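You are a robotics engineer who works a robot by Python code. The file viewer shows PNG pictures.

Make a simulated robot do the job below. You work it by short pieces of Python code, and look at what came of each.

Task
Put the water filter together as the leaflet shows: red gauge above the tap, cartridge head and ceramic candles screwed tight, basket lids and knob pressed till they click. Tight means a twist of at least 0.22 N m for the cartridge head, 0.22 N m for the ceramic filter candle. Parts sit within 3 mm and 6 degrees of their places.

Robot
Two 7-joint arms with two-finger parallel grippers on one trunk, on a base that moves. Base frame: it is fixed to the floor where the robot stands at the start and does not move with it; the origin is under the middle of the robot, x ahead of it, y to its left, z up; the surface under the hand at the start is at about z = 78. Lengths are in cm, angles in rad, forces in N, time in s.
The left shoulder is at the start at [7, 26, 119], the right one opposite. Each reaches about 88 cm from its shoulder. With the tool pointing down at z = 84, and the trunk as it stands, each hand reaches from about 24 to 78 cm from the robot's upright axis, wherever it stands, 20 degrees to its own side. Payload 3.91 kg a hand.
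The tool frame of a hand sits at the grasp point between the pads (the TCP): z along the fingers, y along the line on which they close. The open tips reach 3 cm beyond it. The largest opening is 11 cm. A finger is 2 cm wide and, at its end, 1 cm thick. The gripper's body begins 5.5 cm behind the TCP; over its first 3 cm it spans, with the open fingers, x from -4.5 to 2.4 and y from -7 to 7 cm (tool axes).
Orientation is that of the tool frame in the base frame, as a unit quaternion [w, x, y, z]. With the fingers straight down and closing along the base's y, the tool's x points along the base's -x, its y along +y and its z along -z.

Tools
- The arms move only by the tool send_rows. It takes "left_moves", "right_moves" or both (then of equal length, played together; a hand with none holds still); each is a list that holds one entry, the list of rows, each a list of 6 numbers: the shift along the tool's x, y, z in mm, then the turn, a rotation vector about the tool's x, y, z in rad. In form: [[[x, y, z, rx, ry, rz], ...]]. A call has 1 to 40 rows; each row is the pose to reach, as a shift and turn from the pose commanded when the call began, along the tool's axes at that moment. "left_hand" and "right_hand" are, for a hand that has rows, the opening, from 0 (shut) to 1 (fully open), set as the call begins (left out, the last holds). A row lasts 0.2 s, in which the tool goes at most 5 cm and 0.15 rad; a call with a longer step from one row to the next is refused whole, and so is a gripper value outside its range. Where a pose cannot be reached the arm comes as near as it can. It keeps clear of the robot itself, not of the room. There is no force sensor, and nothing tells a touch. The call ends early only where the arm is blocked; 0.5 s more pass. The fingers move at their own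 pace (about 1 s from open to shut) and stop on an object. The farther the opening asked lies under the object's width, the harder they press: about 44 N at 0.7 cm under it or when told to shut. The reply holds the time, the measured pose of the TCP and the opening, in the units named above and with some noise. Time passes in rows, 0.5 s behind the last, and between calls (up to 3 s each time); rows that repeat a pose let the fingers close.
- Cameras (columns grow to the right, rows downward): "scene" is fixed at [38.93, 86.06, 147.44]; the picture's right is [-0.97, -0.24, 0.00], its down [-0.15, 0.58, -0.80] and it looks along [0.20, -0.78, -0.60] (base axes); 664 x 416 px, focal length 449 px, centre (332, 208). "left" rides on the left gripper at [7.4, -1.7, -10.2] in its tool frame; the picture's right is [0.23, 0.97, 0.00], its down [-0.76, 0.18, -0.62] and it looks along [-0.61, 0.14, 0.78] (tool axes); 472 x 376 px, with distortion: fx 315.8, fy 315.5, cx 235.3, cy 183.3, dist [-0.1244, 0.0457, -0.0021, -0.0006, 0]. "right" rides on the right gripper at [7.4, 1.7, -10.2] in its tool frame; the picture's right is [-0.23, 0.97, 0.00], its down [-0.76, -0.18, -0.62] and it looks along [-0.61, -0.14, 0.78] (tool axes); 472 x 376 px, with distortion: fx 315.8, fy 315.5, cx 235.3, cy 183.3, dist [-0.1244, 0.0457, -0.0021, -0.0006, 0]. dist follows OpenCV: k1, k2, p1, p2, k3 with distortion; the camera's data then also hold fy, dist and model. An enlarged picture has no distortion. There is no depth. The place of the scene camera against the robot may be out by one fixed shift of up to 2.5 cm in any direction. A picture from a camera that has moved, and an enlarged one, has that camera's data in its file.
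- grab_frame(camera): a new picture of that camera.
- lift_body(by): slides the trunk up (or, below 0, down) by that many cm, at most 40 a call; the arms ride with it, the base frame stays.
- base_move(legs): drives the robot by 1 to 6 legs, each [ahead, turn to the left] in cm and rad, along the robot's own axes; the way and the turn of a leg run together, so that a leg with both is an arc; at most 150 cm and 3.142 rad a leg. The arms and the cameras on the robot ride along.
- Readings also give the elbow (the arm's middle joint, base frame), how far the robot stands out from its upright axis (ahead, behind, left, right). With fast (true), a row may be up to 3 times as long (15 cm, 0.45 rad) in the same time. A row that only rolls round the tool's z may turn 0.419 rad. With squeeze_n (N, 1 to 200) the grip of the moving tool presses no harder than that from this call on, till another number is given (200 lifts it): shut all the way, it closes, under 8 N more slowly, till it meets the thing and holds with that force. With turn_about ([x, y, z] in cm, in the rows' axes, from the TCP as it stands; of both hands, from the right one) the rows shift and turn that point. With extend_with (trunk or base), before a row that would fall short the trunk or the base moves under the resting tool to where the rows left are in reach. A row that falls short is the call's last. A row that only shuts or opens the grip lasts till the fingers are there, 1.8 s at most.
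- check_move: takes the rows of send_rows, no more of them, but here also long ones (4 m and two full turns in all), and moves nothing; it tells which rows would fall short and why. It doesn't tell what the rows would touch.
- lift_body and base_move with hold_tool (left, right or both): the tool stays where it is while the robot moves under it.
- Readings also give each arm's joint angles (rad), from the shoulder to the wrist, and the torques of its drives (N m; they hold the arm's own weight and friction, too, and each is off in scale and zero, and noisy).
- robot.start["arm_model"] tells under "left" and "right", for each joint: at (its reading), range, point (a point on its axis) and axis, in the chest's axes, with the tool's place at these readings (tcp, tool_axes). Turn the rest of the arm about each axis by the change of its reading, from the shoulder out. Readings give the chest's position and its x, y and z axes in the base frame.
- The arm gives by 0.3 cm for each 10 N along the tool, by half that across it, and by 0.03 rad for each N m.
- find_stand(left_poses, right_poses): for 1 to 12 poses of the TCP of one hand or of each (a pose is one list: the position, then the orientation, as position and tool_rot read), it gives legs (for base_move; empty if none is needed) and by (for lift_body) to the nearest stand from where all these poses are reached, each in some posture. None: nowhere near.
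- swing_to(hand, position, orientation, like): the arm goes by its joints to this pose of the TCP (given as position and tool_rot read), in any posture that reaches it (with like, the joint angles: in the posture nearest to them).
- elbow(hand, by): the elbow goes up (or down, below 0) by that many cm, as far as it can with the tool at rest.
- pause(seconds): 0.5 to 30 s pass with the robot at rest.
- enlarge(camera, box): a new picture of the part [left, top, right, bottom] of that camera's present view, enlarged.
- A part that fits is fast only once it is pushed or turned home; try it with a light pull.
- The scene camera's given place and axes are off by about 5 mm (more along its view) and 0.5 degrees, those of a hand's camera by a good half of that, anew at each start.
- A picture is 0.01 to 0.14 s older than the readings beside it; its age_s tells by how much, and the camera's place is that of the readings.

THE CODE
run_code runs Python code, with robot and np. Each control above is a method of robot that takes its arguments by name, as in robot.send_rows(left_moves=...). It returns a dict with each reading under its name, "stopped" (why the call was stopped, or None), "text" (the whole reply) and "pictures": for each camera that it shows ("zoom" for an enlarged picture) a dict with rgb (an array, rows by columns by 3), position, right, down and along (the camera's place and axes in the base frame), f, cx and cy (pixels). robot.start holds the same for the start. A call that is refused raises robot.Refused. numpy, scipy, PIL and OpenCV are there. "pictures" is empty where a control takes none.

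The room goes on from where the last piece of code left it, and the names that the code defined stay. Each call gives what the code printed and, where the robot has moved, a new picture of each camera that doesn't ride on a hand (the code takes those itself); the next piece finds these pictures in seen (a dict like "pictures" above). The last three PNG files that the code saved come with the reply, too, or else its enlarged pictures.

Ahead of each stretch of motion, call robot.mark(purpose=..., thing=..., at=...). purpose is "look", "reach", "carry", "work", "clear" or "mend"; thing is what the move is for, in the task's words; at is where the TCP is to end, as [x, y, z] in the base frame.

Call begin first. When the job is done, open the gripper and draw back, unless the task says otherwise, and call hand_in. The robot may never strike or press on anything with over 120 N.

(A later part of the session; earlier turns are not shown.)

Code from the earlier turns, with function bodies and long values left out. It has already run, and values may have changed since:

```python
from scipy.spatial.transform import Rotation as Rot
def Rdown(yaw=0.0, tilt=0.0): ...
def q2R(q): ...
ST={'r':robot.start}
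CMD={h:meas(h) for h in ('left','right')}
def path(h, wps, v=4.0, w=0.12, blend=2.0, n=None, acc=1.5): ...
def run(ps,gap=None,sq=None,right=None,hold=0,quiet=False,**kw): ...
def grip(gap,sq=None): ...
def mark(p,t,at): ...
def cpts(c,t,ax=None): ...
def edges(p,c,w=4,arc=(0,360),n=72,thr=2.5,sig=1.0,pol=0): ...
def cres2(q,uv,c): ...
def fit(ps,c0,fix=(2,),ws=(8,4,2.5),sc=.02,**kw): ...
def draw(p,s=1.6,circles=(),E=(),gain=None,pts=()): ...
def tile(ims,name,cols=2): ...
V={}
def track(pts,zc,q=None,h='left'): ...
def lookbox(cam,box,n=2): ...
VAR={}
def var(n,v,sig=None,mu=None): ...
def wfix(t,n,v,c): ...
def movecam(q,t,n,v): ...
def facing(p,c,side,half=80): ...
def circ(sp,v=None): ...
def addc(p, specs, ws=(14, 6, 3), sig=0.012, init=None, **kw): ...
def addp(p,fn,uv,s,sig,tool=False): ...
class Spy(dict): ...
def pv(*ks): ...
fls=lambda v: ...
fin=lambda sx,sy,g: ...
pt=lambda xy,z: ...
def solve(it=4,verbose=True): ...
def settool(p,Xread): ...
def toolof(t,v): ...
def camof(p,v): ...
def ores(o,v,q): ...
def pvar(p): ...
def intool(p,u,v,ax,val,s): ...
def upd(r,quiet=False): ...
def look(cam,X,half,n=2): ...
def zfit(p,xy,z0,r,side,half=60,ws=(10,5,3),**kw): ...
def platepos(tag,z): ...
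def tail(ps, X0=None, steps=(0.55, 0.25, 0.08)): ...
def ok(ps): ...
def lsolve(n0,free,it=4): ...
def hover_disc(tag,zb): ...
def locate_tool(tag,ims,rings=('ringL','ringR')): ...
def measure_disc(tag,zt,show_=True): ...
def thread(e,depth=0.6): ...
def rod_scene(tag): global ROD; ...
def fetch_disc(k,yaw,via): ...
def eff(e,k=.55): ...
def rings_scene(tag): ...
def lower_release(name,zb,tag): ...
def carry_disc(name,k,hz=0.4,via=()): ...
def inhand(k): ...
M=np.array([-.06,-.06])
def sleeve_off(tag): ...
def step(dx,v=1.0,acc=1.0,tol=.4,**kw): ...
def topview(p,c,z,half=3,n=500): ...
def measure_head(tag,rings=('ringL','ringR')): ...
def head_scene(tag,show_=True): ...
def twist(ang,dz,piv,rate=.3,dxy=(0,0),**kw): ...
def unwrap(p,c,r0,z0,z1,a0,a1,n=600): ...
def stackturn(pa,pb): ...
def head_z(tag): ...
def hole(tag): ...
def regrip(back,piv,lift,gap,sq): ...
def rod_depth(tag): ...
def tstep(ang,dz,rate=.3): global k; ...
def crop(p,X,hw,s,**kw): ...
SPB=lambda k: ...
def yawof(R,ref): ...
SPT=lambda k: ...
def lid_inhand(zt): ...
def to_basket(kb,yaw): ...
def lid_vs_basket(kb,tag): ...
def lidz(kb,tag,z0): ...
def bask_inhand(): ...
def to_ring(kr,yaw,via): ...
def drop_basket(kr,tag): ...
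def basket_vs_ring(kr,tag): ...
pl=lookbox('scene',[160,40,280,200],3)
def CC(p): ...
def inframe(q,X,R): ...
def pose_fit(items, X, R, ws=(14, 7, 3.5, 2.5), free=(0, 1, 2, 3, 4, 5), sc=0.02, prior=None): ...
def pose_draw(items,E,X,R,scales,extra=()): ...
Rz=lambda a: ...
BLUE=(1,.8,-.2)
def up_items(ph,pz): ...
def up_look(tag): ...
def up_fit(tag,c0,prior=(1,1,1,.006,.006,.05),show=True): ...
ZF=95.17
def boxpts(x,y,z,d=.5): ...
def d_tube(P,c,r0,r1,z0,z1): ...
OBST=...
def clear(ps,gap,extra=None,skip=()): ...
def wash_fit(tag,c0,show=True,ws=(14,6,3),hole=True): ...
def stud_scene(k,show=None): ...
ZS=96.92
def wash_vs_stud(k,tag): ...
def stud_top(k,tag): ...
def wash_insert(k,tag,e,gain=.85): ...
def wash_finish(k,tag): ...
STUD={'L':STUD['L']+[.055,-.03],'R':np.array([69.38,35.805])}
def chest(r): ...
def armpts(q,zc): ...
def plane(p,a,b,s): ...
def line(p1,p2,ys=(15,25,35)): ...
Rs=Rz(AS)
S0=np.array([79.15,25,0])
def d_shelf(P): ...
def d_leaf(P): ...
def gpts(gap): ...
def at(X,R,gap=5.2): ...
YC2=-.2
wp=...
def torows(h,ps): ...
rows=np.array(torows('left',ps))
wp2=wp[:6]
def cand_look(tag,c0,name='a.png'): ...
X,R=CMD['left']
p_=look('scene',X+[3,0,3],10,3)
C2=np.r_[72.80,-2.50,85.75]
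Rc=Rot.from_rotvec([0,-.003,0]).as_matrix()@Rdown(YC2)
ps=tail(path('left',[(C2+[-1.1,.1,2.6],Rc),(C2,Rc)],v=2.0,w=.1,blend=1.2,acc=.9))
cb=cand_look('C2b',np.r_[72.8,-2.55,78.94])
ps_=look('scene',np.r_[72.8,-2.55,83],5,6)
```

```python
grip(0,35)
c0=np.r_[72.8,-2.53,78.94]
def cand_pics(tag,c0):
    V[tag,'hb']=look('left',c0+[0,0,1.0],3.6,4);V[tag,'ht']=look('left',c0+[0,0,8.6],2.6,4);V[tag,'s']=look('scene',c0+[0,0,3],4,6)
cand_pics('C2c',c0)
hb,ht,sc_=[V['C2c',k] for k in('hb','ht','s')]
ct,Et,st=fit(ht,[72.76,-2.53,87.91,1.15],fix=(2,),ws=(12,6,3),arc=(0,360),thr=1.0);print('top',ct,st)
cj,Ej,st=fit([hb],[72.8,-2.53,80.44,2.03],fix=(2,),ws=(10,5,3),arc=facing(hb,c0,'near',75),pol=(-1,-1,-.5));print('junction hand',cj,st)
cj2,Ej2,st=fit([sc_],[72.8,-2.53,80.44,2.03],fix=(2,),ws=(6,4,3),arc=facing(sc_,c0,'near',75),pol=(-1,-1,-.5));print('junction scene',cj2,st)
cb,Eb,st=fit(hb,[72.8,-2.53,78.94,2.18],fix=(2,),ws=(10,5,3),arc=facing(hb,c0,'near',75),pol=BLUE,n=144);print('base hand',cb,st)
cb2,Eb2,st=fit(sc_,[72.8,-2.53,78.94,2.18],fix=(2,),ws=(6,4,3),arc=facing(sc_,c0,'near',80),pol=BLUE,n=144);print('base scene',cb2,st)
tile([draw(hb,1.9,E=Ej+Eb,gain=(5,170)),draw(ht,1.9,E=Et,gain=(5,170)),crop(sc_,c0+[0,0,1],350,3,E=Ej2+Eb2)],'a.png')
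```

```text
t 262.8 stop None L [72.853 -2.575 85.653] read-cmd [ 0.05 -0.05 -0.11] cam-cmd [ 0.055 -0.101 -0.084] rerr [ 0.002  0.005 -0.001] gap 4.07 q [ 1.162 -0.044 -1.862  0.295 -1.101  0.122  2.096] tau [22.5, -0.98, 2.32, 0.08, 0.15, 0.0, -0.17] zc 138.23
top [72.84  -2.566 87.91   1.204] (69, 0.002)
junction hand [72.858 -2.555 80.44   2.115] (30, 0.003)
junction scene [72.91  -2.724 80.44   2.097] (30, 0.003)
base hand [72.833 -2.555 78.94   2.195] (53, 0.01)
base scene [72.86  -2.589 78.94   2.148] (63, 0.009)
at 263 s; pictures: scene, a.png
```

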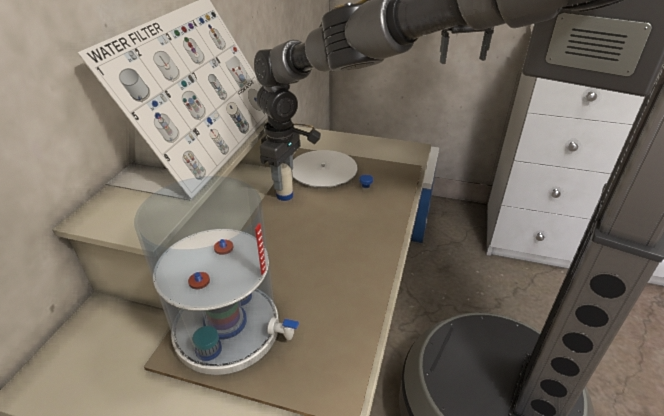

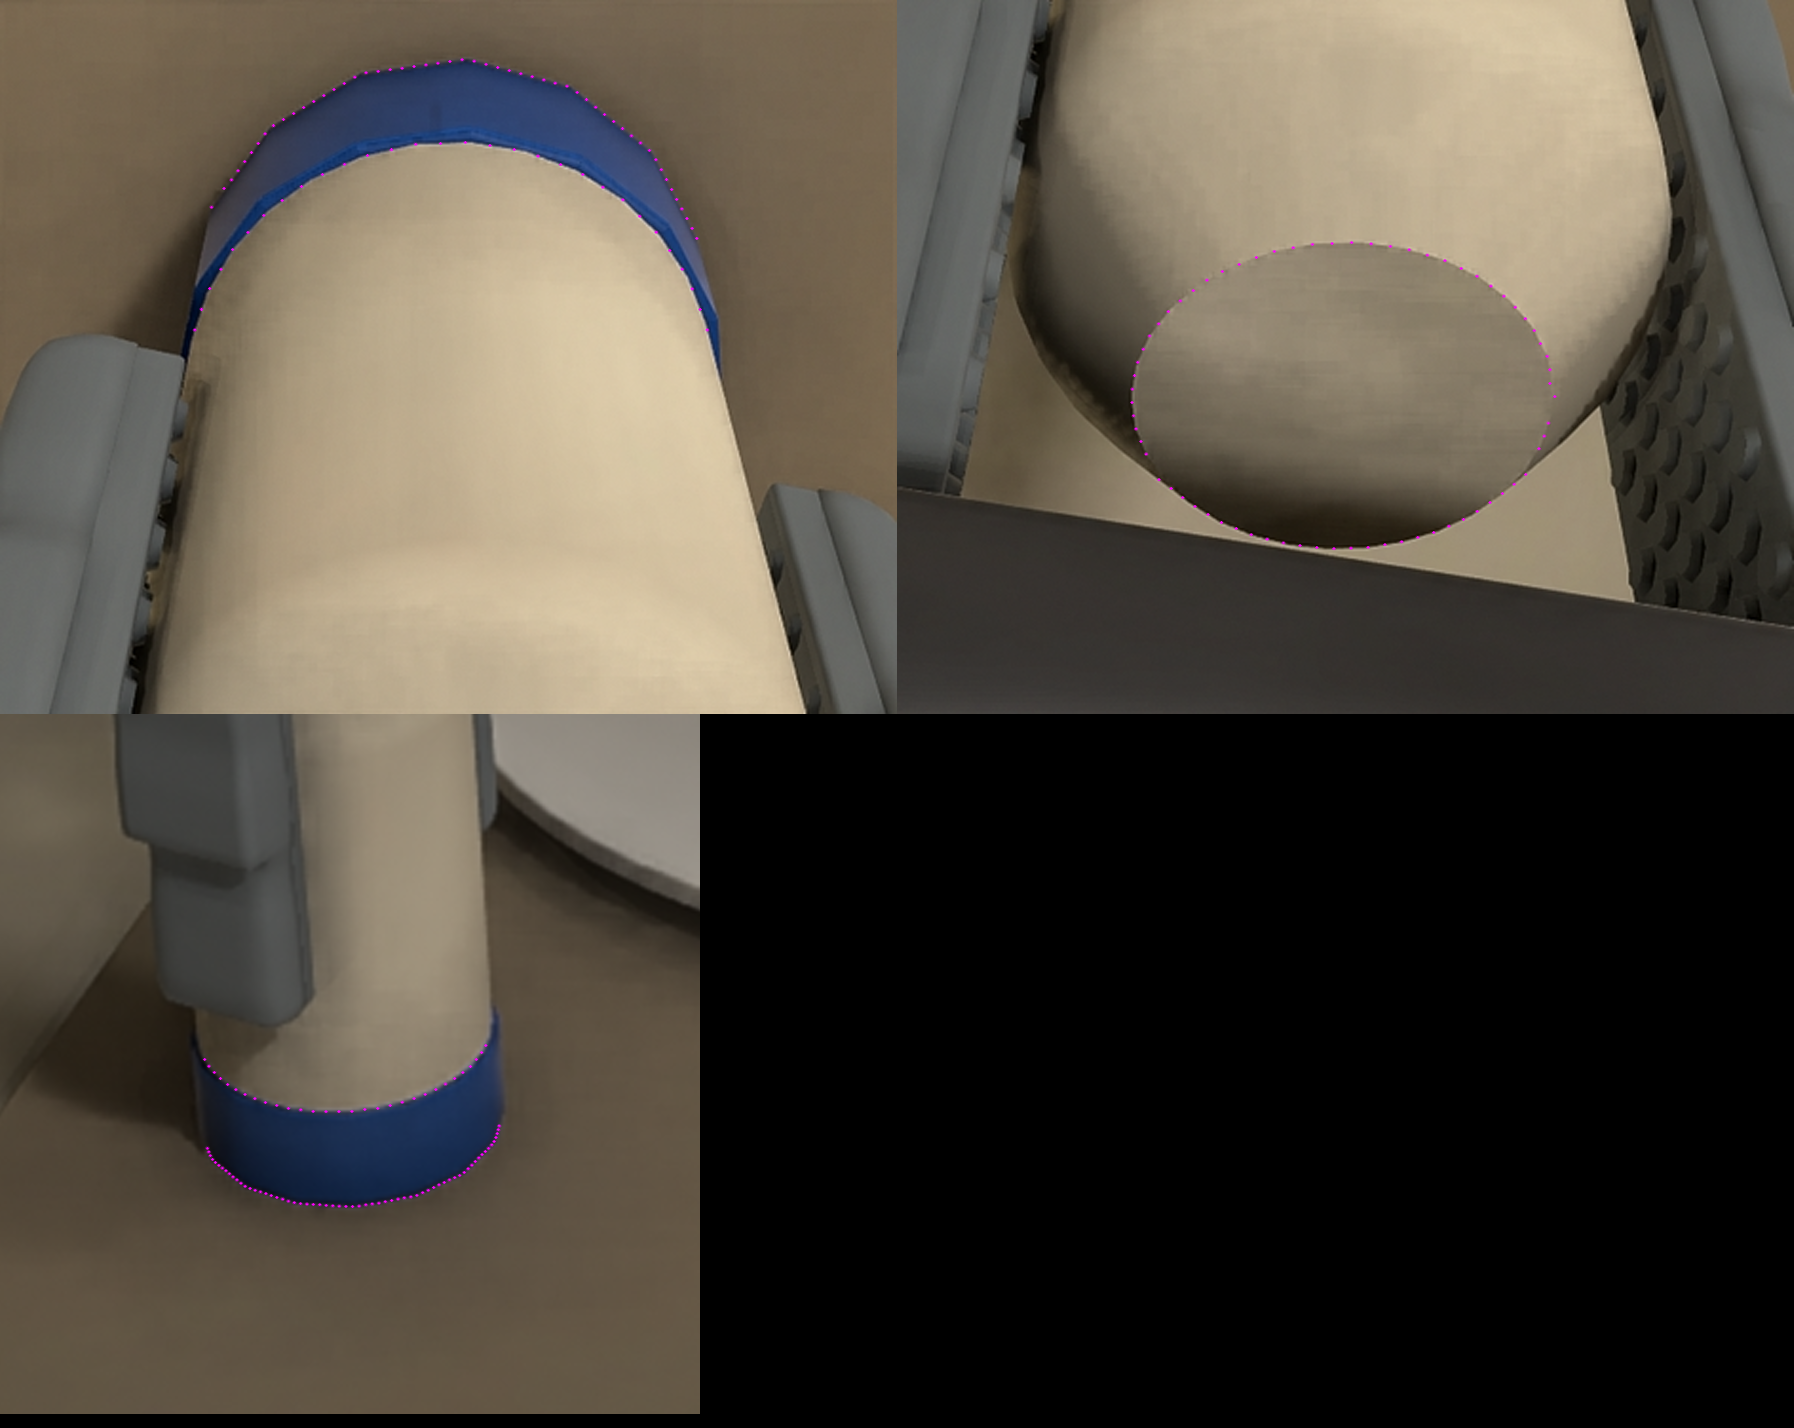

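```python
X,R=toolof(ST['r']['time'],VAR);CB=R.T@(np.r_[72.84,-2.56,78.94]-X);CT=R.T@(np.r_[72.84,-2.565,87.91]-X);print('base in tool',CB,'top',CT)
ZW=ZF+.61;WSH={}
def stud_wash(k,ims=None):
    p=look('scene',np.r_[STUD[k],ZW],2,8);c=np.r_[STUD[k],ZS,.38]
    ct,E1,st=fit(p,c,fix=(2,3),ws=(4,3,2),arc=facing(p,c,'far',55),n=60,pol=BLUE)
    cn=np.r_[STUD[k],ZW,.49];cn,E4,st4=fit(p,cn,fix=(2,3),ws=(4,3,2),arc=facing(p,cn,'near',55),n=60,pol=(1,0,-1))
    its=[(p,[0,0,0,1.59],('far',80),dict(pol=(-.2,1,1)),1),(p,[0,0,-.61,1.59],('near',80),dict(pol=(-.2,1,1)),1)]
    Xw,_,E,rep=pose_fit(its,np.r_[STUD[k],ZW],np.eye(3),ws=(6,4,2.5),free=(0,1))
    print(k,'stud top',ct[:2],st,'stud foot',cn[:2],st4,'washer',Xw[:2],rep)
    if ims is not None: ims.append(crop(p,np.r_[STUD[k],ZW],330,4,E=E+E1+E4))
    return ct[:2],Xw[:2]
ims=[]
for k in'RL': STUD[k],WSH[k]=stud_wash(k,ims)
tile(ims,'a.png');UC=(STUD['L']+STUD['R'])/2;print(UC)
candpts=lambda:np.vstack([np.stack([2.25*np.cos(np.linspace(0,6.3,30)),2.25*np.sin(np.linspace(0,6.3,30)),np.full(30,z)],1) for z in np.linspace(3,CB[2],5)])
YH=.45;Rh=Rdown(YH);Xh=np.r_[STUD['R']-M,ZS+.5]-Rh@CB
X,R=CMD['left']
ps=tail(path('left',[(X+[-.5,0,1.2],R),(X+[-2,.3,5],R),(np.r_[68.5,12,107],Rdown(-.1)),(np.r_[68.8,26,115.2],Rdown(.1)),(np.r_[Xh[:2]+[0,.4],115.2],Rdown(.25)),(Xh+[0,.2,3],Rh),(Xh,Rh)],v=4.2,w=.14,blend=1.6,acc=1.1))
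for p in ps: print(p[0].round(1),round(yawof(p[1],0),2))
clear(ps,4.1,extra=candpts(),skip=('cand2',));ok(ps)
```

```text
base in tool [-0.001 -0.001  6.713] top [ 0.02   0.012 -2.257]
R stud top [69.39  35.793] (19, 0.002) stud foot [69.28 35.84] (19, 0.002) washer [69.337 35.773] [(27, -0.009), (32, -0.005)]
L stud top [69.733 43.786] (18, 0.005) stud foot [69.63  43.837] (19, 0.002) washer [69.692 43.769] [(31, -0.008), (32, -0.005)]
[69.561 39.789]
[72.6 -2.5 86.3] -0.2
[71.9 -2.4 87.9] -0.2
[71.  -2.1 90.4] -0.2
[70.4  0.  93.3] -0.18
[70.   2.6 96.3] -0.17
[69.6  5.2 99.3] -0.15
[ 69.2   7.9 102.3] -0.13
[ 68.7  10.5 105.3] -0.11
[ 68.5  13.4 107.8] -0.08
[ 68.6  16.9 109.9] -0.03
[ 68.7  20.3 111.9] 0.02
[ 68.8  23.8 113.9] 0.07
[ 68.9  27.4 115.2] 0.12
[ 69.1  31.4 115.2] 0.18
[ 69.4  35.3 115.1] 0.24
[ 69.4  36.2 112.1] 0.33
[ 69.4  36.1 108.5] 0.42
[ 69.4  36.  106. ] 0.45
[ 69.4  35.9 105. ] 0.45
[ 69.4  35.9 104.5] 0.45
[ 69.4  35.9 104.2] 0.45
[ 69.4  35.9 104.1] 0.45
clearance {'tank': (0.98, 21), 'cand1': (11.61, 21), 'shelf': (0.75, 0), 'leaflet': (1.58, 0)}
at 263 s; pictures: scene, a.png
```

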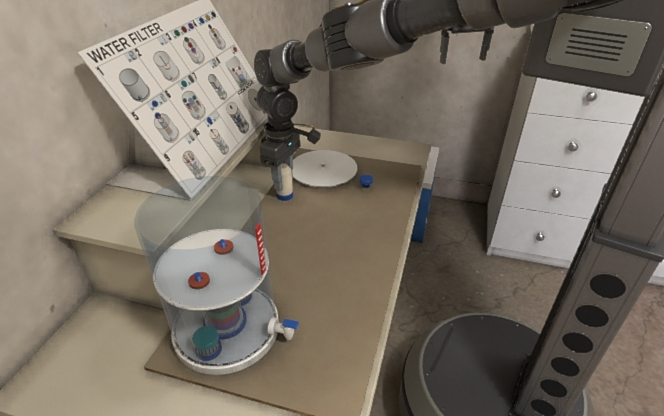

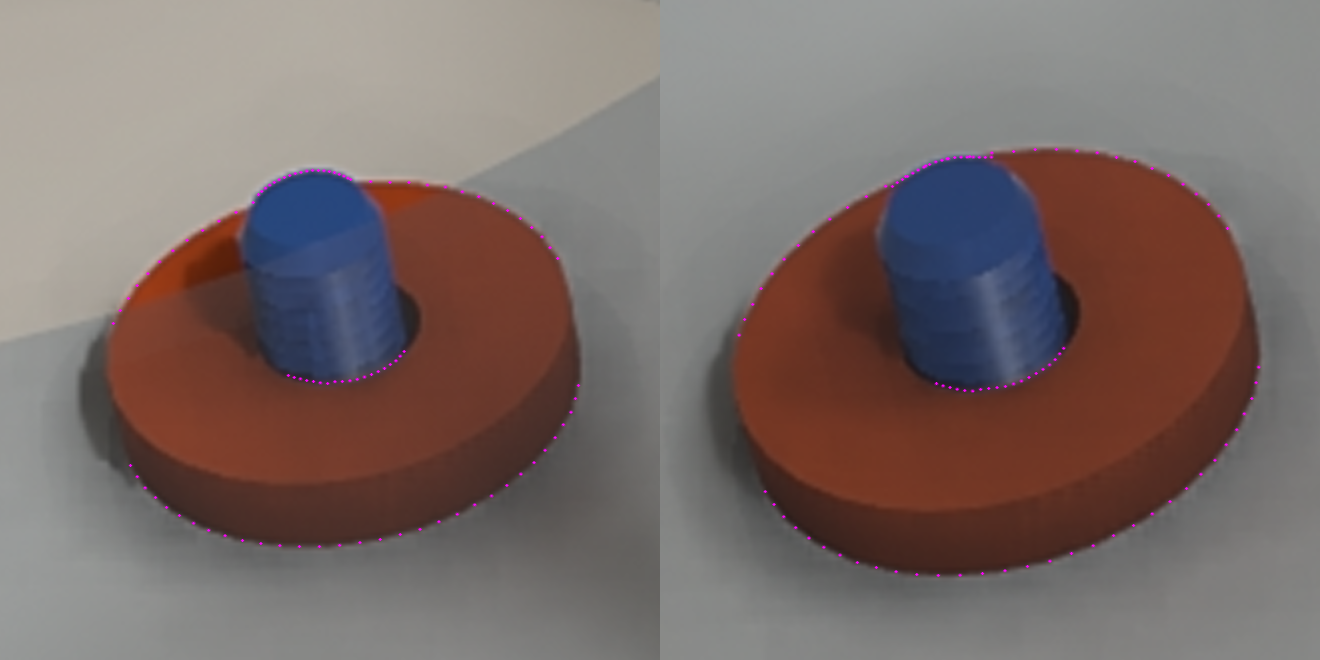

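```python
mark('carry','ceramic filter candle',Xh-[0,0,1.2])
run(ps);del OBST['cand2']
RB,RJ,ZJ=2.18,2.10,1.60
def cand_vs_stud(k,tag):
    t=ST['r']['time'];X,R=toolof(t,VAR);c0=X+R@CB
    ph=look('left',c0,3.2,4);ps_=look('scene',c0,2,8);V[tag,'h']=ph;V[tag,'s']=ps_
    OR=(-.2,1,1)
    cb,Eb,st=fit(ph,np.r_[c0,RB],fix=(2,3),ws=(6,4,3),arc=facing(ph,c0,'near',70),pol=(1,.5,-.6),n=144)
    cw,Ew,stw=fit(ph,np.r_[WSH[k],ZF,1.59],fix=(2,3),ws=(10,5,3),arc=facing(ph,c0,'near',30),pol=OR,n=180)
    sb,Es,st2=fit(ps_,np.r_[c0,RB-.01],fix=(2,3),ws=(6,4,3),arc=facing(ps_,c0,'near',80),pol=(1,.5,-.6),n=144)
    sw,Esw,st3=fit(ps_,np.r_[WSH[k],ZF,1.59],fix=(2,3),ws=(4,3),arc=facing(ps_,c0,'near',70),pol=OR,n=90)
    off=STUD[k]-WSH[k];eh=cb[:2]-cw[:2]-off;es=sb[:2]-sw[:2]-off
    gh=(c0-CC(ph)['position']);gs=(c0-CC(ps_)['position']);gh=gh[:2]/abs(gh[2]);gs=gs[:2]/abs(gs[2])
    # true height error dz: scene sees e+dz*gs ; the hand camera sees e-dz*gh
    A=np.array([[1,0,gs[0]],[0,1,gs[1]],[1,0,-gh[0]],[0,1,-gh[1]],[0,0,.3]]);sol=np.linalg.lstsq(A,np.r_[es,eh,0],rcond=None)[0]
    print('base in tool',R.T@(cb[:3]-X),'z',c0[2].round(3),'| by tool',cb[:2]-STUD[k],'| hand',eh,st,stw,'| scene',es,st2,st3,'washer moved',sw[:2]-WSH[k],'| both',sol)
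    tile([draw(ph,1.9,E=Eb+Ew,gain=(5,170)),crop(ps_,c0,400,3,E=Es+Esw)],'a.png');return sol
sol=cand_vs_stud('R','C2d')
```

```text
t 267.5 stop None L [ 69.497  35.867 104.114] read-cmd [ 0.081 -0.023 -0.063] cam-cmd [0.015 0.052 0.026] rerr [0.001 0.008 0.002] gap 4.07 q [ 1.714  1.098 -2.108  1.539 -1.169  0.082  2.759] tau [14.68, -1.85, 6.37, -0.33, 0.2, 0.06, -0.04] zc 138.53
base in tool [-0.004  0.006  6.713] z 97.402 | by tool [0.055 0.09 ] | hand [0.038 0.104] (51, 0.01) (30, 0.001) | scene [ 0.037 -0.026] (64, 0.01) (35, 0.002) washer moved [ 0.002 -0.005] | both [0.029 0.076 0.056]
at 268 s; pictures: scene, a.png
```

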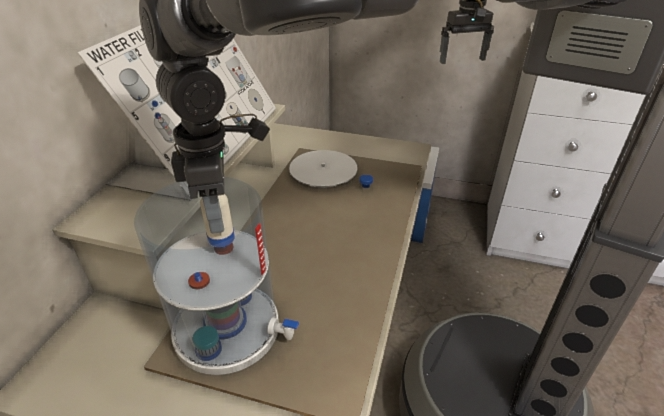

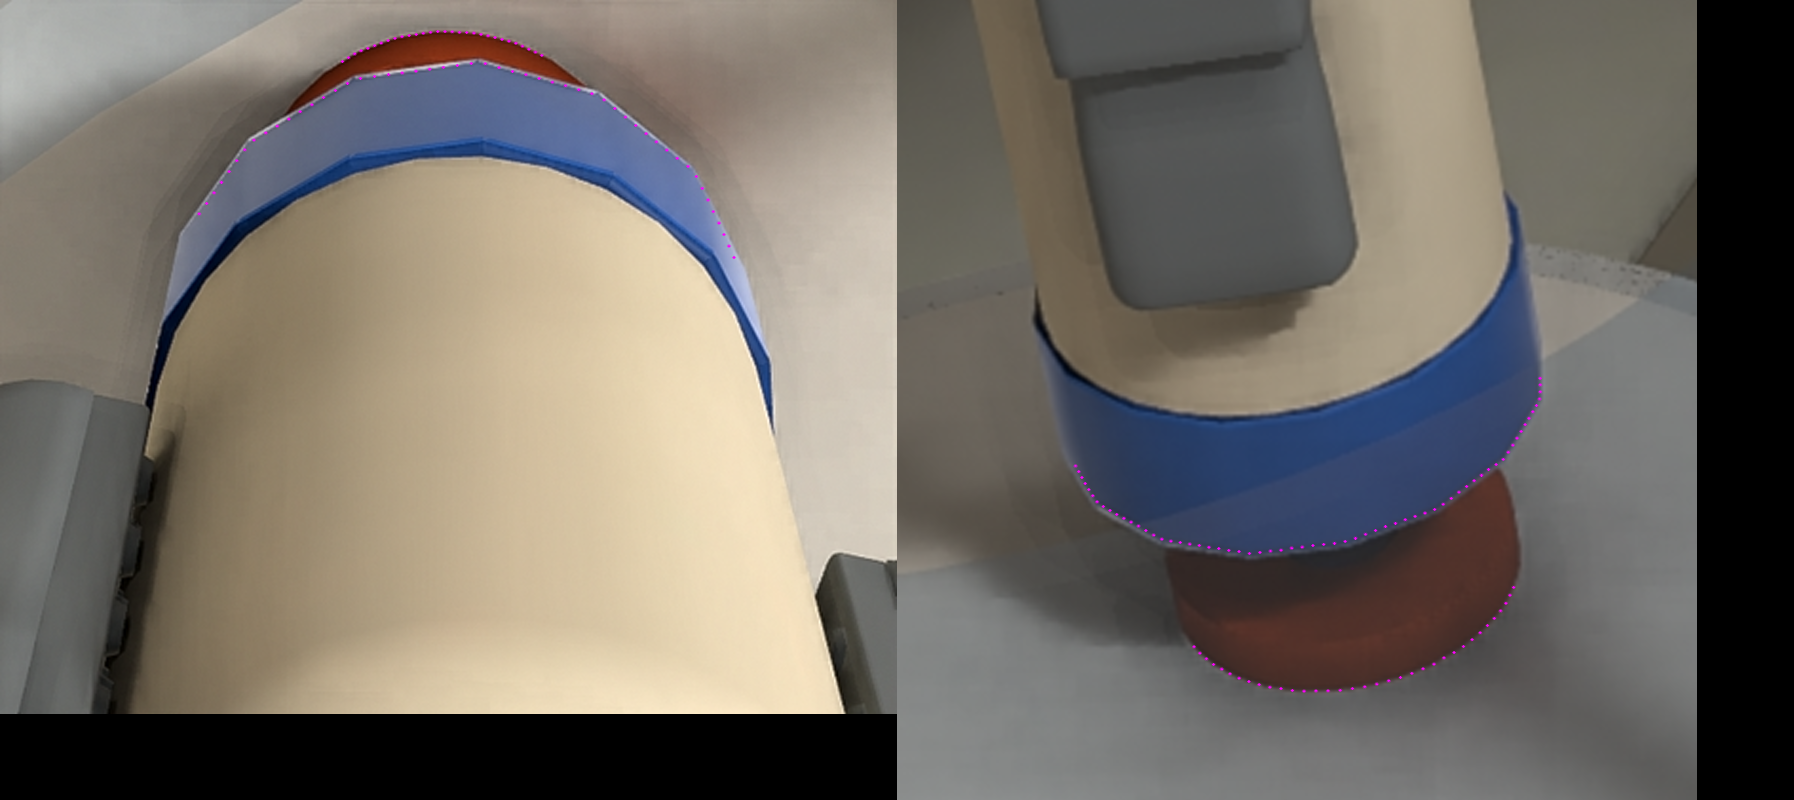

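```python
def cand_z(k,tag=None):
    # height of the candle's base over its seat, from the scene camera (axis taken as the stud's)
    X,R=toolof(ST['r']['time'],VAR);c0=X+R@CB;p=look('scene',np.r_[STUD[k],c0[2]+.5],2,8)
    if tag: V[tag,'s']=p
    c=np.r_[STUD[k],c0[2]+ZJ,RJ];cj,Ej,st=fit(p,c,fix=(2,3),ws=(14,6,3),arc=facing(p,c,'near',70),pol=(-1,-1,-.3),n=90)
    g=c[:3]-CC(p)['position'];g=g[:2]/abs(g[2]);d=cj[:2]-STUD[k];dz=d@g/(g@g);lat=d-dz*g
    print('gap to seat: by tool',round(c0[2]-ZW,3),'by scene',round(c0[2]+dz-ZW,3),'sideways',lat,st,'| by tool xy',c0[:2]-STUD[k],'press',round(X[2]-CMD['left'][0][2],2))
    return crop(p,np.r_[STUD[k],c0[2]+.5],380,3,E=Ej)
X,R=CMD['left'];d=np.array([-.025,-.06,0]);R=Rot.from_rotvec([0,-.003,0]).as_matrix()@R;d[0]-=.02
run([(X+d+[0,0,-z],R) for z in(.2,.4,.6,.85,1.05)])
ims=[cand_z('R')];tile(ims,'a.png')
```

```text
t 269.0 stop None L [ 69.527  35.64  103.638] read-cmd [ 0.116 -0.093  0.537] cam-cmd [ 0.131 -0.214  0.573] rerr [0.003 0.004 0.002] gap 4.07 q [ 1.695  1.093 -2.103  1.531 -1.154  0.073  2.758] tau [9.32, -1.7, 3.58, 1.42, 0.39, 0.26, -0.12] zc 138.57
gap to seat: by tool 1.145 by scene 1.279 sideways [-0.003 -0.002] (35, 0.002) | by tool xy [ 0.13  -0.134] press 0.55
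at 269 s; pictures: scene, a.png
```

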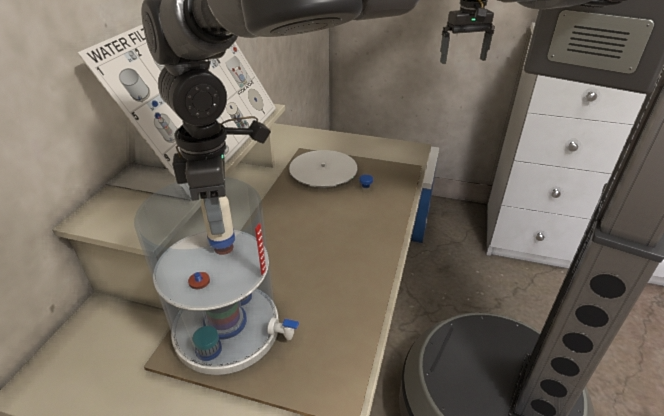

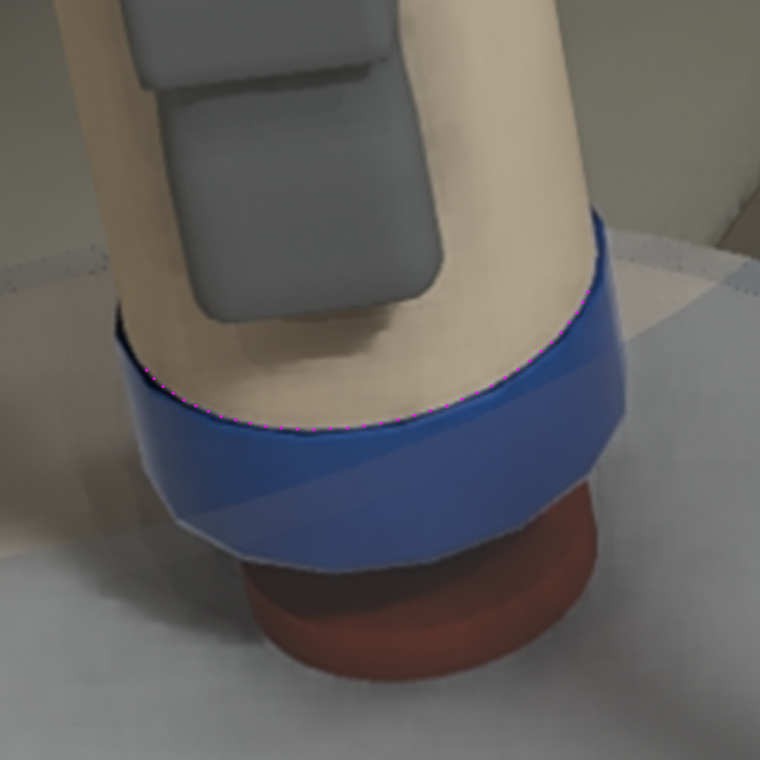

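```python
mark('mend','ceramic filter candle',CMD['left'][0]+[-.08,.12,0])
X,R=CMD['left']
run([(X+[0,0,.3],R),(X+[-.03,.04,.42],R),(X+[-.06,.09,.42],R),(X+[-.08,.12,.35],R),(X+[-.08,.12,.2],R)])
ims=[cand_z('R')];tile(ims,'a.png')
```

```text
t 270.1 stop None L [ 69.545  35.714 103.658] read-cmd [ 0.196 -0.173  0.337] cam-cmd [ 0.246 -0.225  0.413] rerr [-0.004  0.004  0.003] gap 4.07 q [ 1.695  1.1   -2.1    1.534 -1.154  0.075  2.754] tau [10.58, 0.09, 4.0, -0.03, -0.06, -0.02, -0.12] zc 138.54
gap to seat: by tool 1.165 by scene 1.261 sideways [0.005 0.003] (35, 0.002) | by tool xy [ 0.153 -0.109] press 0.37
at 270 s; pictures: scene, a.png
```

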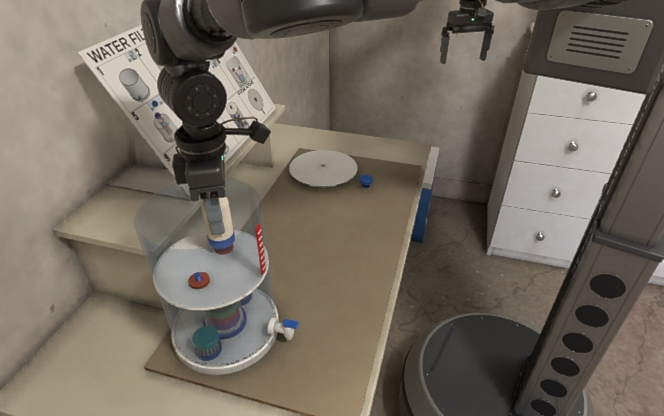

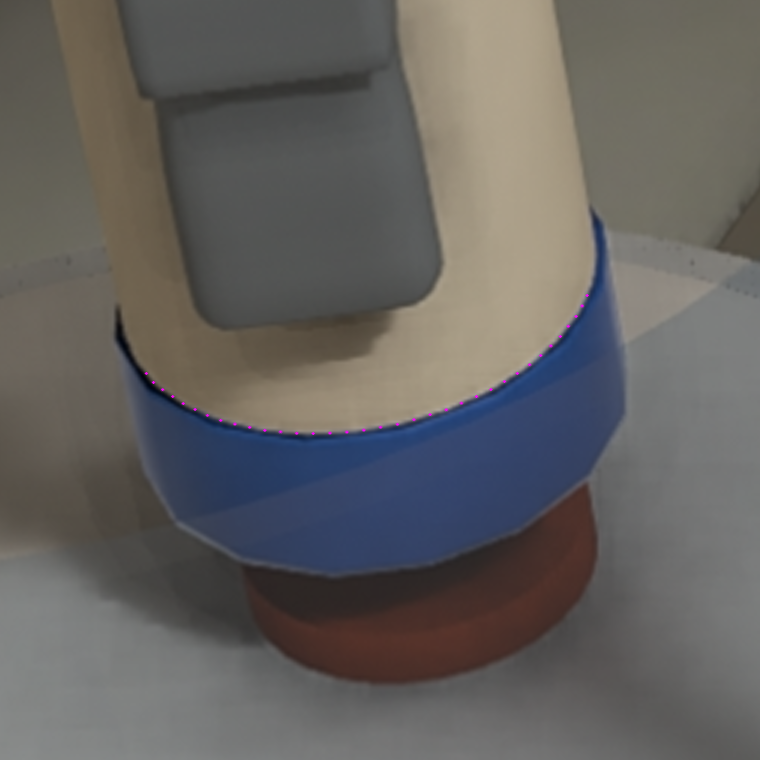

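```python
sol=cand_vs_stud('R','C2e')
def landmark(k,tag=None):
    ph=look('left',np.r_[WSH[k],ZW],2.4,4)
    its=[(ph,[0,0,0,1.59],('far',80),dict(pol=(-.2,1,1)),1),(ph,[0,0,-.61,1.59],('near',80),dict(pol=(-.2,1,1)),1)]
    Xw,_,E,rep=pose_fit(its,np.r_[WSH[k],ZW],np.eye(3),ws=(16,8,4,2.5),free=(0,1,2));print('landmark',k,Xw-np.r_[WSH[k],ZW],rep)
    Xw2,_,E,rep=pose_fit(its,np.r_[WSH[k],ZW],np.eye(3),ws=(16,8,4,2.5),free=(0,1));print('landmark fixed z',k,Xw2-np.r_[WSH[k],ZW],rep)
    tile([draw(ph,1.9,E=E,gain=(5,170))],'b.png')
landmark('L')
```

```text
base in tool [-0.005  0.007  6.713] z 96.945 | by tool [ 0.153 -0.101] | hand [ 0.091 -0.034] (51, 0.011) (27, 0.004) | scene [ 0.091 -0.165] (64, 0.011) (35, 0.002) washer moved [ 0.004 -0.005] | both [ 0.082 -0.062  0.057]
landmark L [ 0.06  -0.036 -0.047] [(14, -0.0), (20, 0.001)]
landmark fixed z L [ 0.05  -0.071  0.   ] [(14, -0.003), (20, -0.001)]
at 270 s; pictures: a.png, b.png
```

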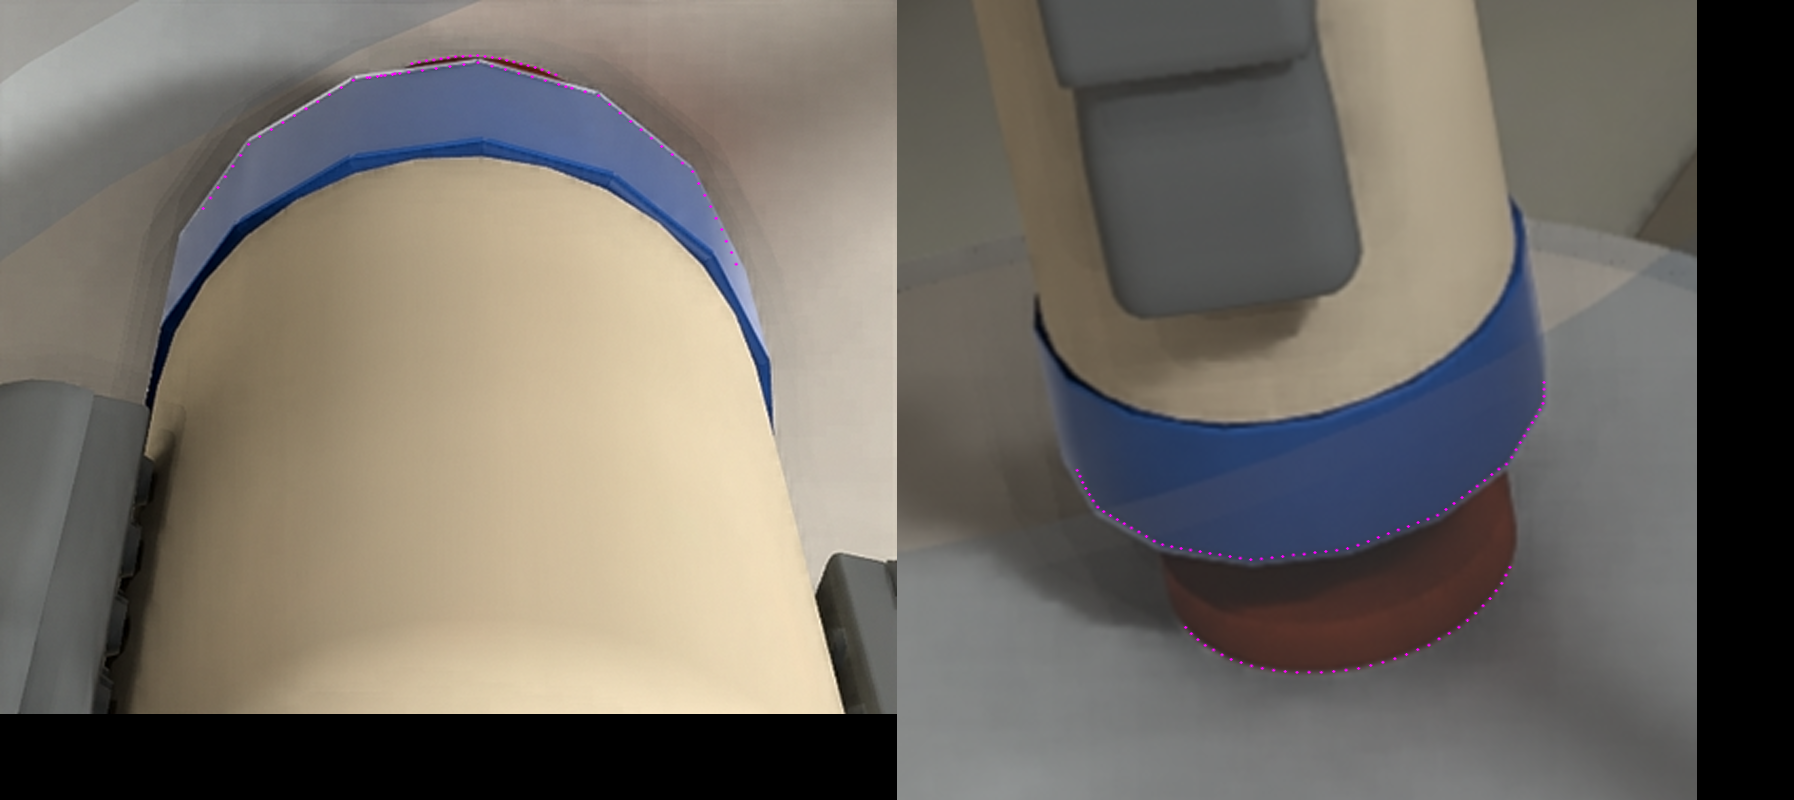

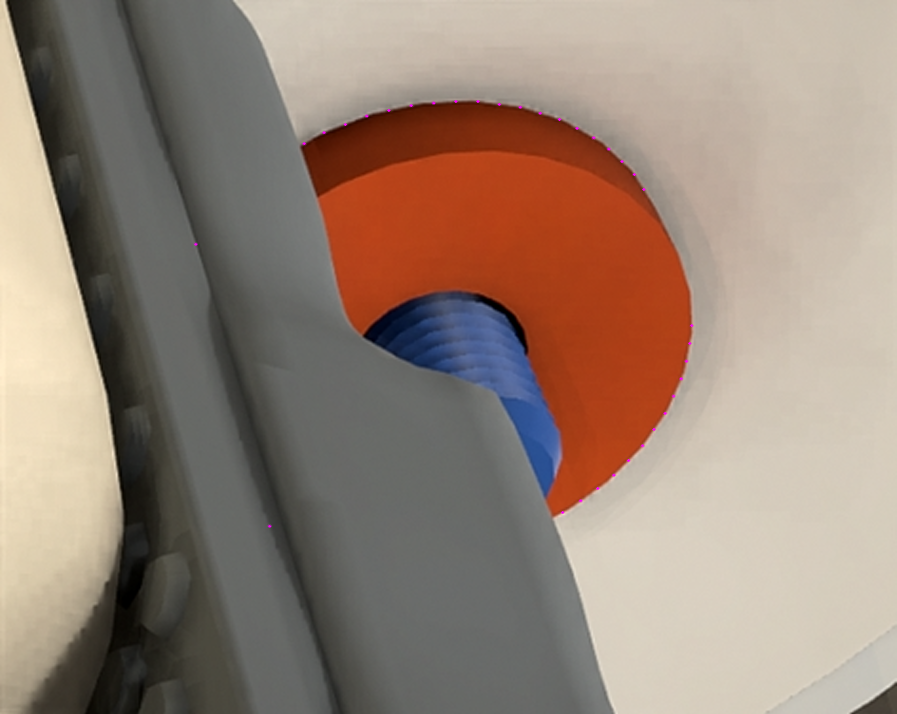

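```python
X,R=CMD['left']
run([(X+[.02,-.04,.3],R),(X+[.03,-.07,.5],R)])
sol=cand_vs_stud('R','C2f');landmark('L')
```

```text
t 271.0 stop None L [ 69.446  35.935 103.717] read-cmd [ 0.006  0.157 -0.103] cam-cmd [ 0.179  0.028 -0.028] rerr [-0.002  0.007  0.002] gap 4.07 q [ 1.696  1.101 -2.098  1.538 -1.161  0.075  2.756] tau [15.3, -1.24, 7.21, 0.13, 0.23, 0.04, -0.1] zc 138.49
base in tool [-0.005  0.006  6.713] z 97.005 | by tool [0.03  0.137] | hand [0.026 0.1  ] (51, 0.011) (30, 0.002) | scene [ 0.024 -0.006] (64, 0.01) (35, 0.002) washer moved [0.007 0.   ] | both [0.018 0.077 0.045]
landmark L [ 0.019  0.099 -0.087] [(12, 0.0), (19, -0.0)]
landmark fixed z L [0.001 0.035 0.   ] [(12, -0.002), (18, -0.0)]
at 271 s; pictures: scene, a.png, b.png
```

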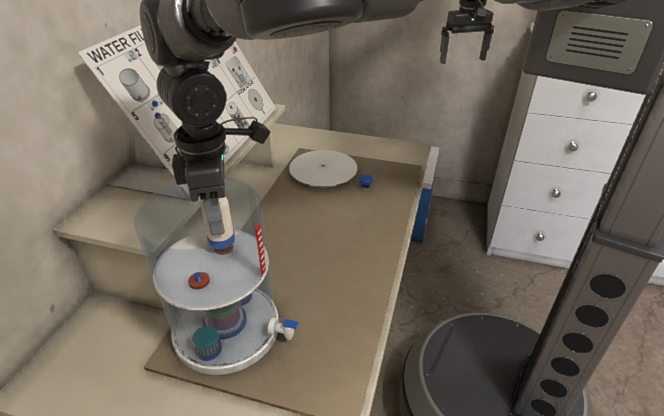

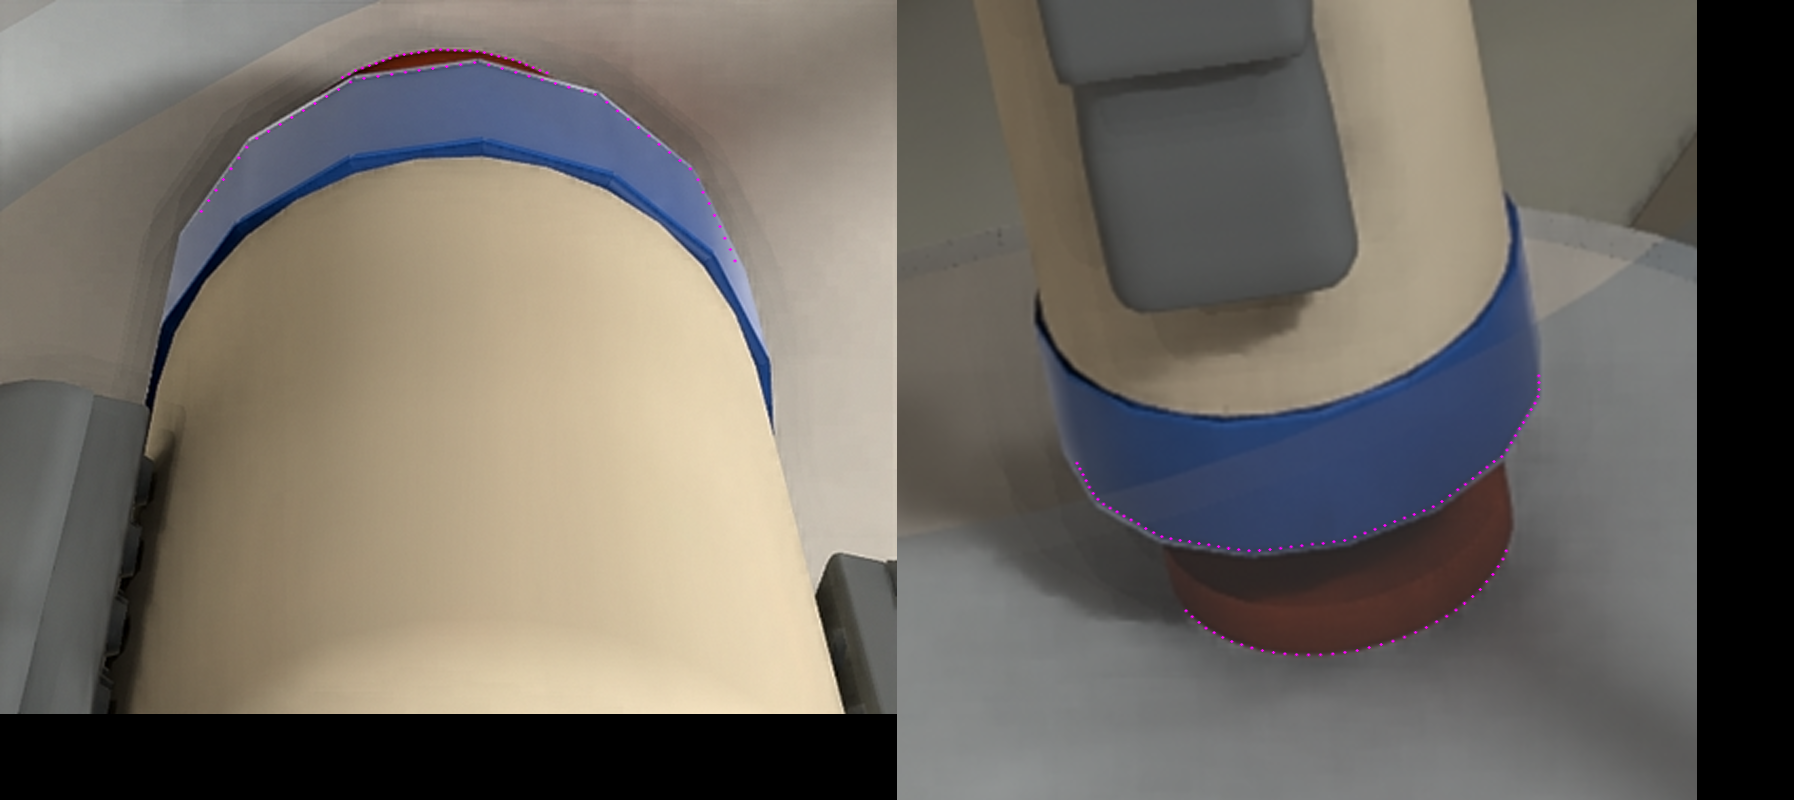

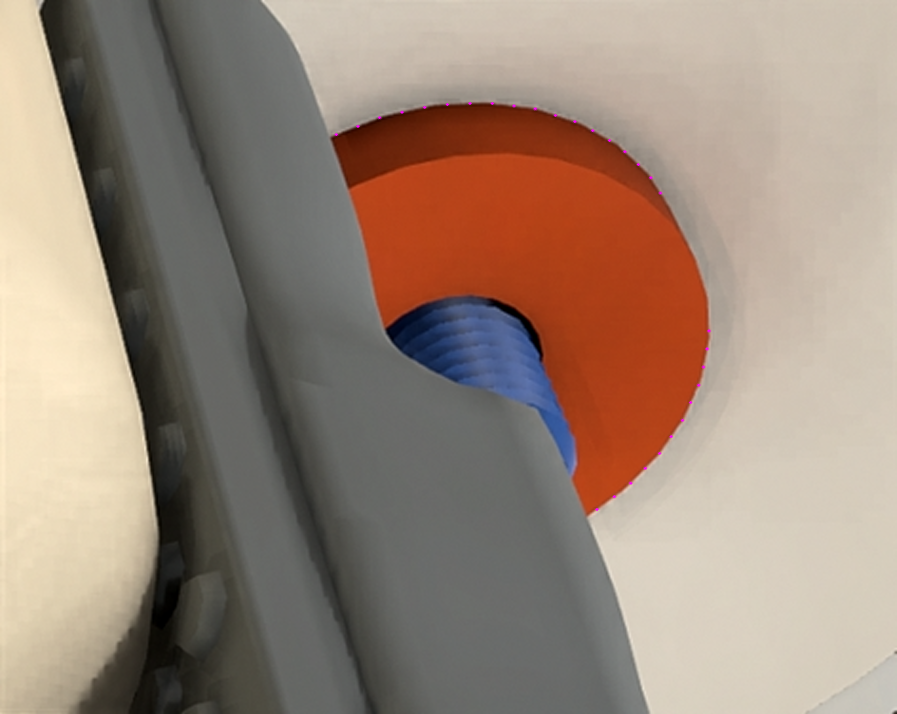

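```python
mark('carry','ceramic filter candle',CMD['left'][0]+[0,0,-.8])
X,R=CMD['left'];d=np.array([-.01,-.02,0])
run([(X+d+[0,0,-z],R) for z in(.1,.2,.32,.45)])
tile([cand_z('R')],'b.png');sol=cand_vs_stud('R','C2g')
```

```text
t 272.6 stop None L [ 69.426  35.737 103.35 ] read-cmd [-0.014 -0.063 -0.013] cam-cmd [ 0.178 -0.11   0.048] rerr [0.    0.006 0.002] gap 4.07 q [ 1.688  1.098 -2.096  1.541 -1.154  0.066  2.763] tau [15.14, -2.11, 7.37, -0.45, 0.22, 0.39, -0.03] zc 138.56
gap to seat: by tool 0.857 by scene 0.909 sideways [-0.068 -0.043] (35, 0.002) | by tool xy [ 0.015 -0.055] press 0.02
base in tool [-0.005  0.004  6.713] z 96.637 | by tool [ 0.017 -0.049] | hand [0.097 0.013] (51, 0.011) (26, 0.008) | scene [ 0.004 -0.097] (64, 0.011) (35, 0.002) washer moved [-0.015 -0.061] | both [ 0.051 -0.046 -0.007]
at 273 s; pictures: scene, b.png, a.png
```

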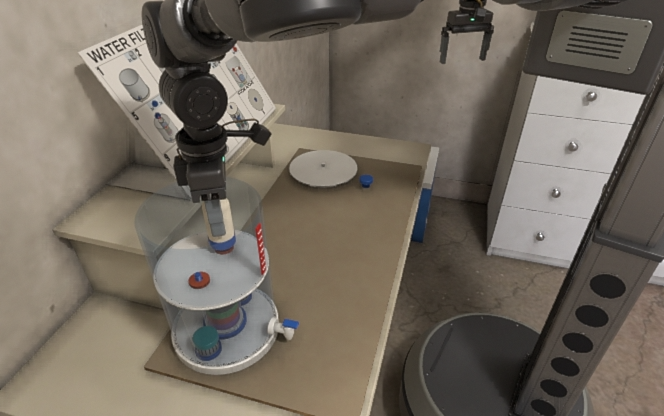

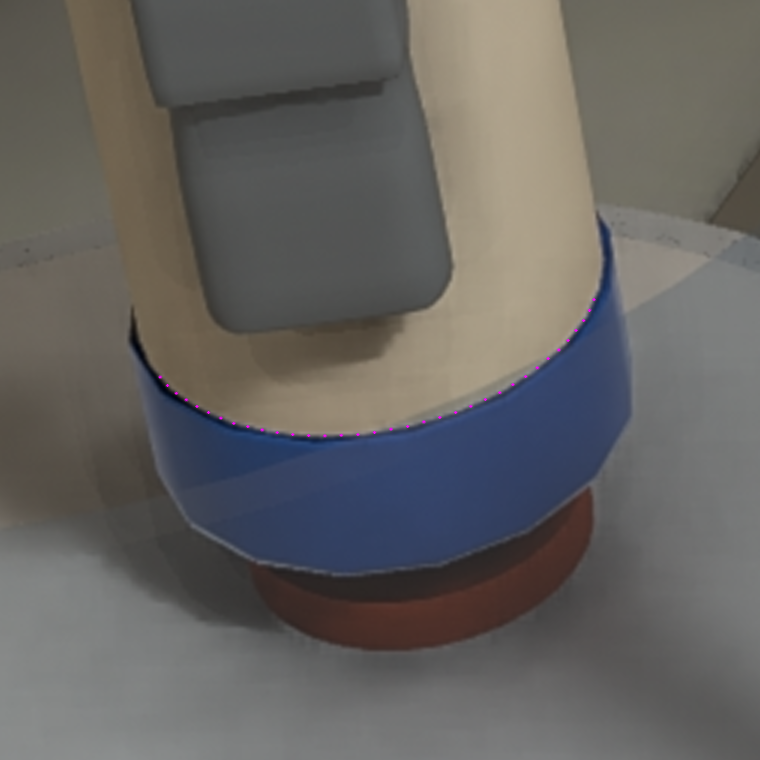

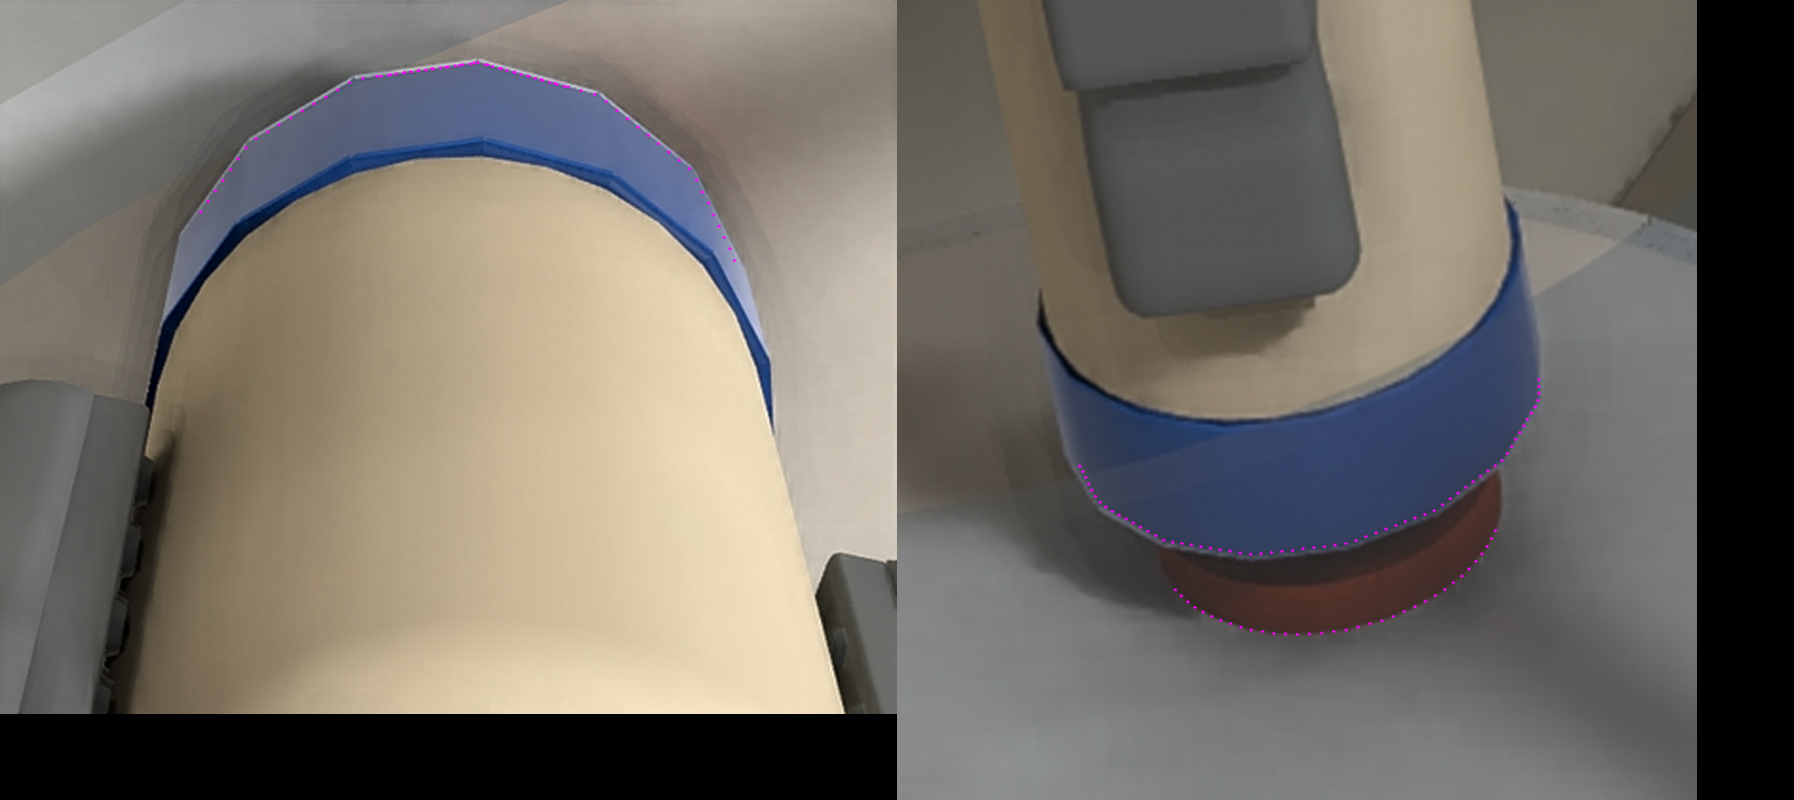

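```python
X,R=CMD['left'];d=np.array([-.02,.09,0])
run([(X+d*f+[0,0,-z],R) for f,z in((.5,.2),(.8,.45),(1,.7),(1,.9))])
def studs_now():
    out={}
    for k in'RL':
        p=look('scene',np.r_[WSH[k],ZW],2,6)
        sw,Esw,st3=fit(p,np.r_[WSH[k],ZF,1.59],fix=(2,3),ws=(8,4,3),arc=facing(p,np.r_[WSH[k],ZF],'near',50),pol=(-.2,1,1),n=90);out[k]=sw[:2]
    d=out['L']-out['R'];print('washers moved',out['R']-WSH['R'],out['L']-WSH['L'],'line',np.degrees(np.arctan2(d[1],d[0])).round(2));return out
studs_now();tile([cand_z('R')],'a.png')
```

```text
t 273.7 stop None L [ 69.446  35.879 102.882] read-cmd [ 0.096 -0.043  0.437] cam-cmd [ 0.149 -0.025  0.461] rerr [-0.001  0.005  0.003] gap 4.07 q [ 1.672  1.094 -2.094  1.525 -1.14   0.066  2.752] tau [10.49, -1.61, 4.74, 1.81, 0.06, 0.41, 0.07] zc 138.6
washers moved [ 0.033 -0.06 ] [ 0.027 -0.06 ] line 87.5
gap to seat: by tool 0.389 by scene 0.437 sideways [-0.005 -0.003] (35, 0.002) | by tool xy [0.045 0.079] press 0.45
at 274 s; pictures: scene, a.png
```

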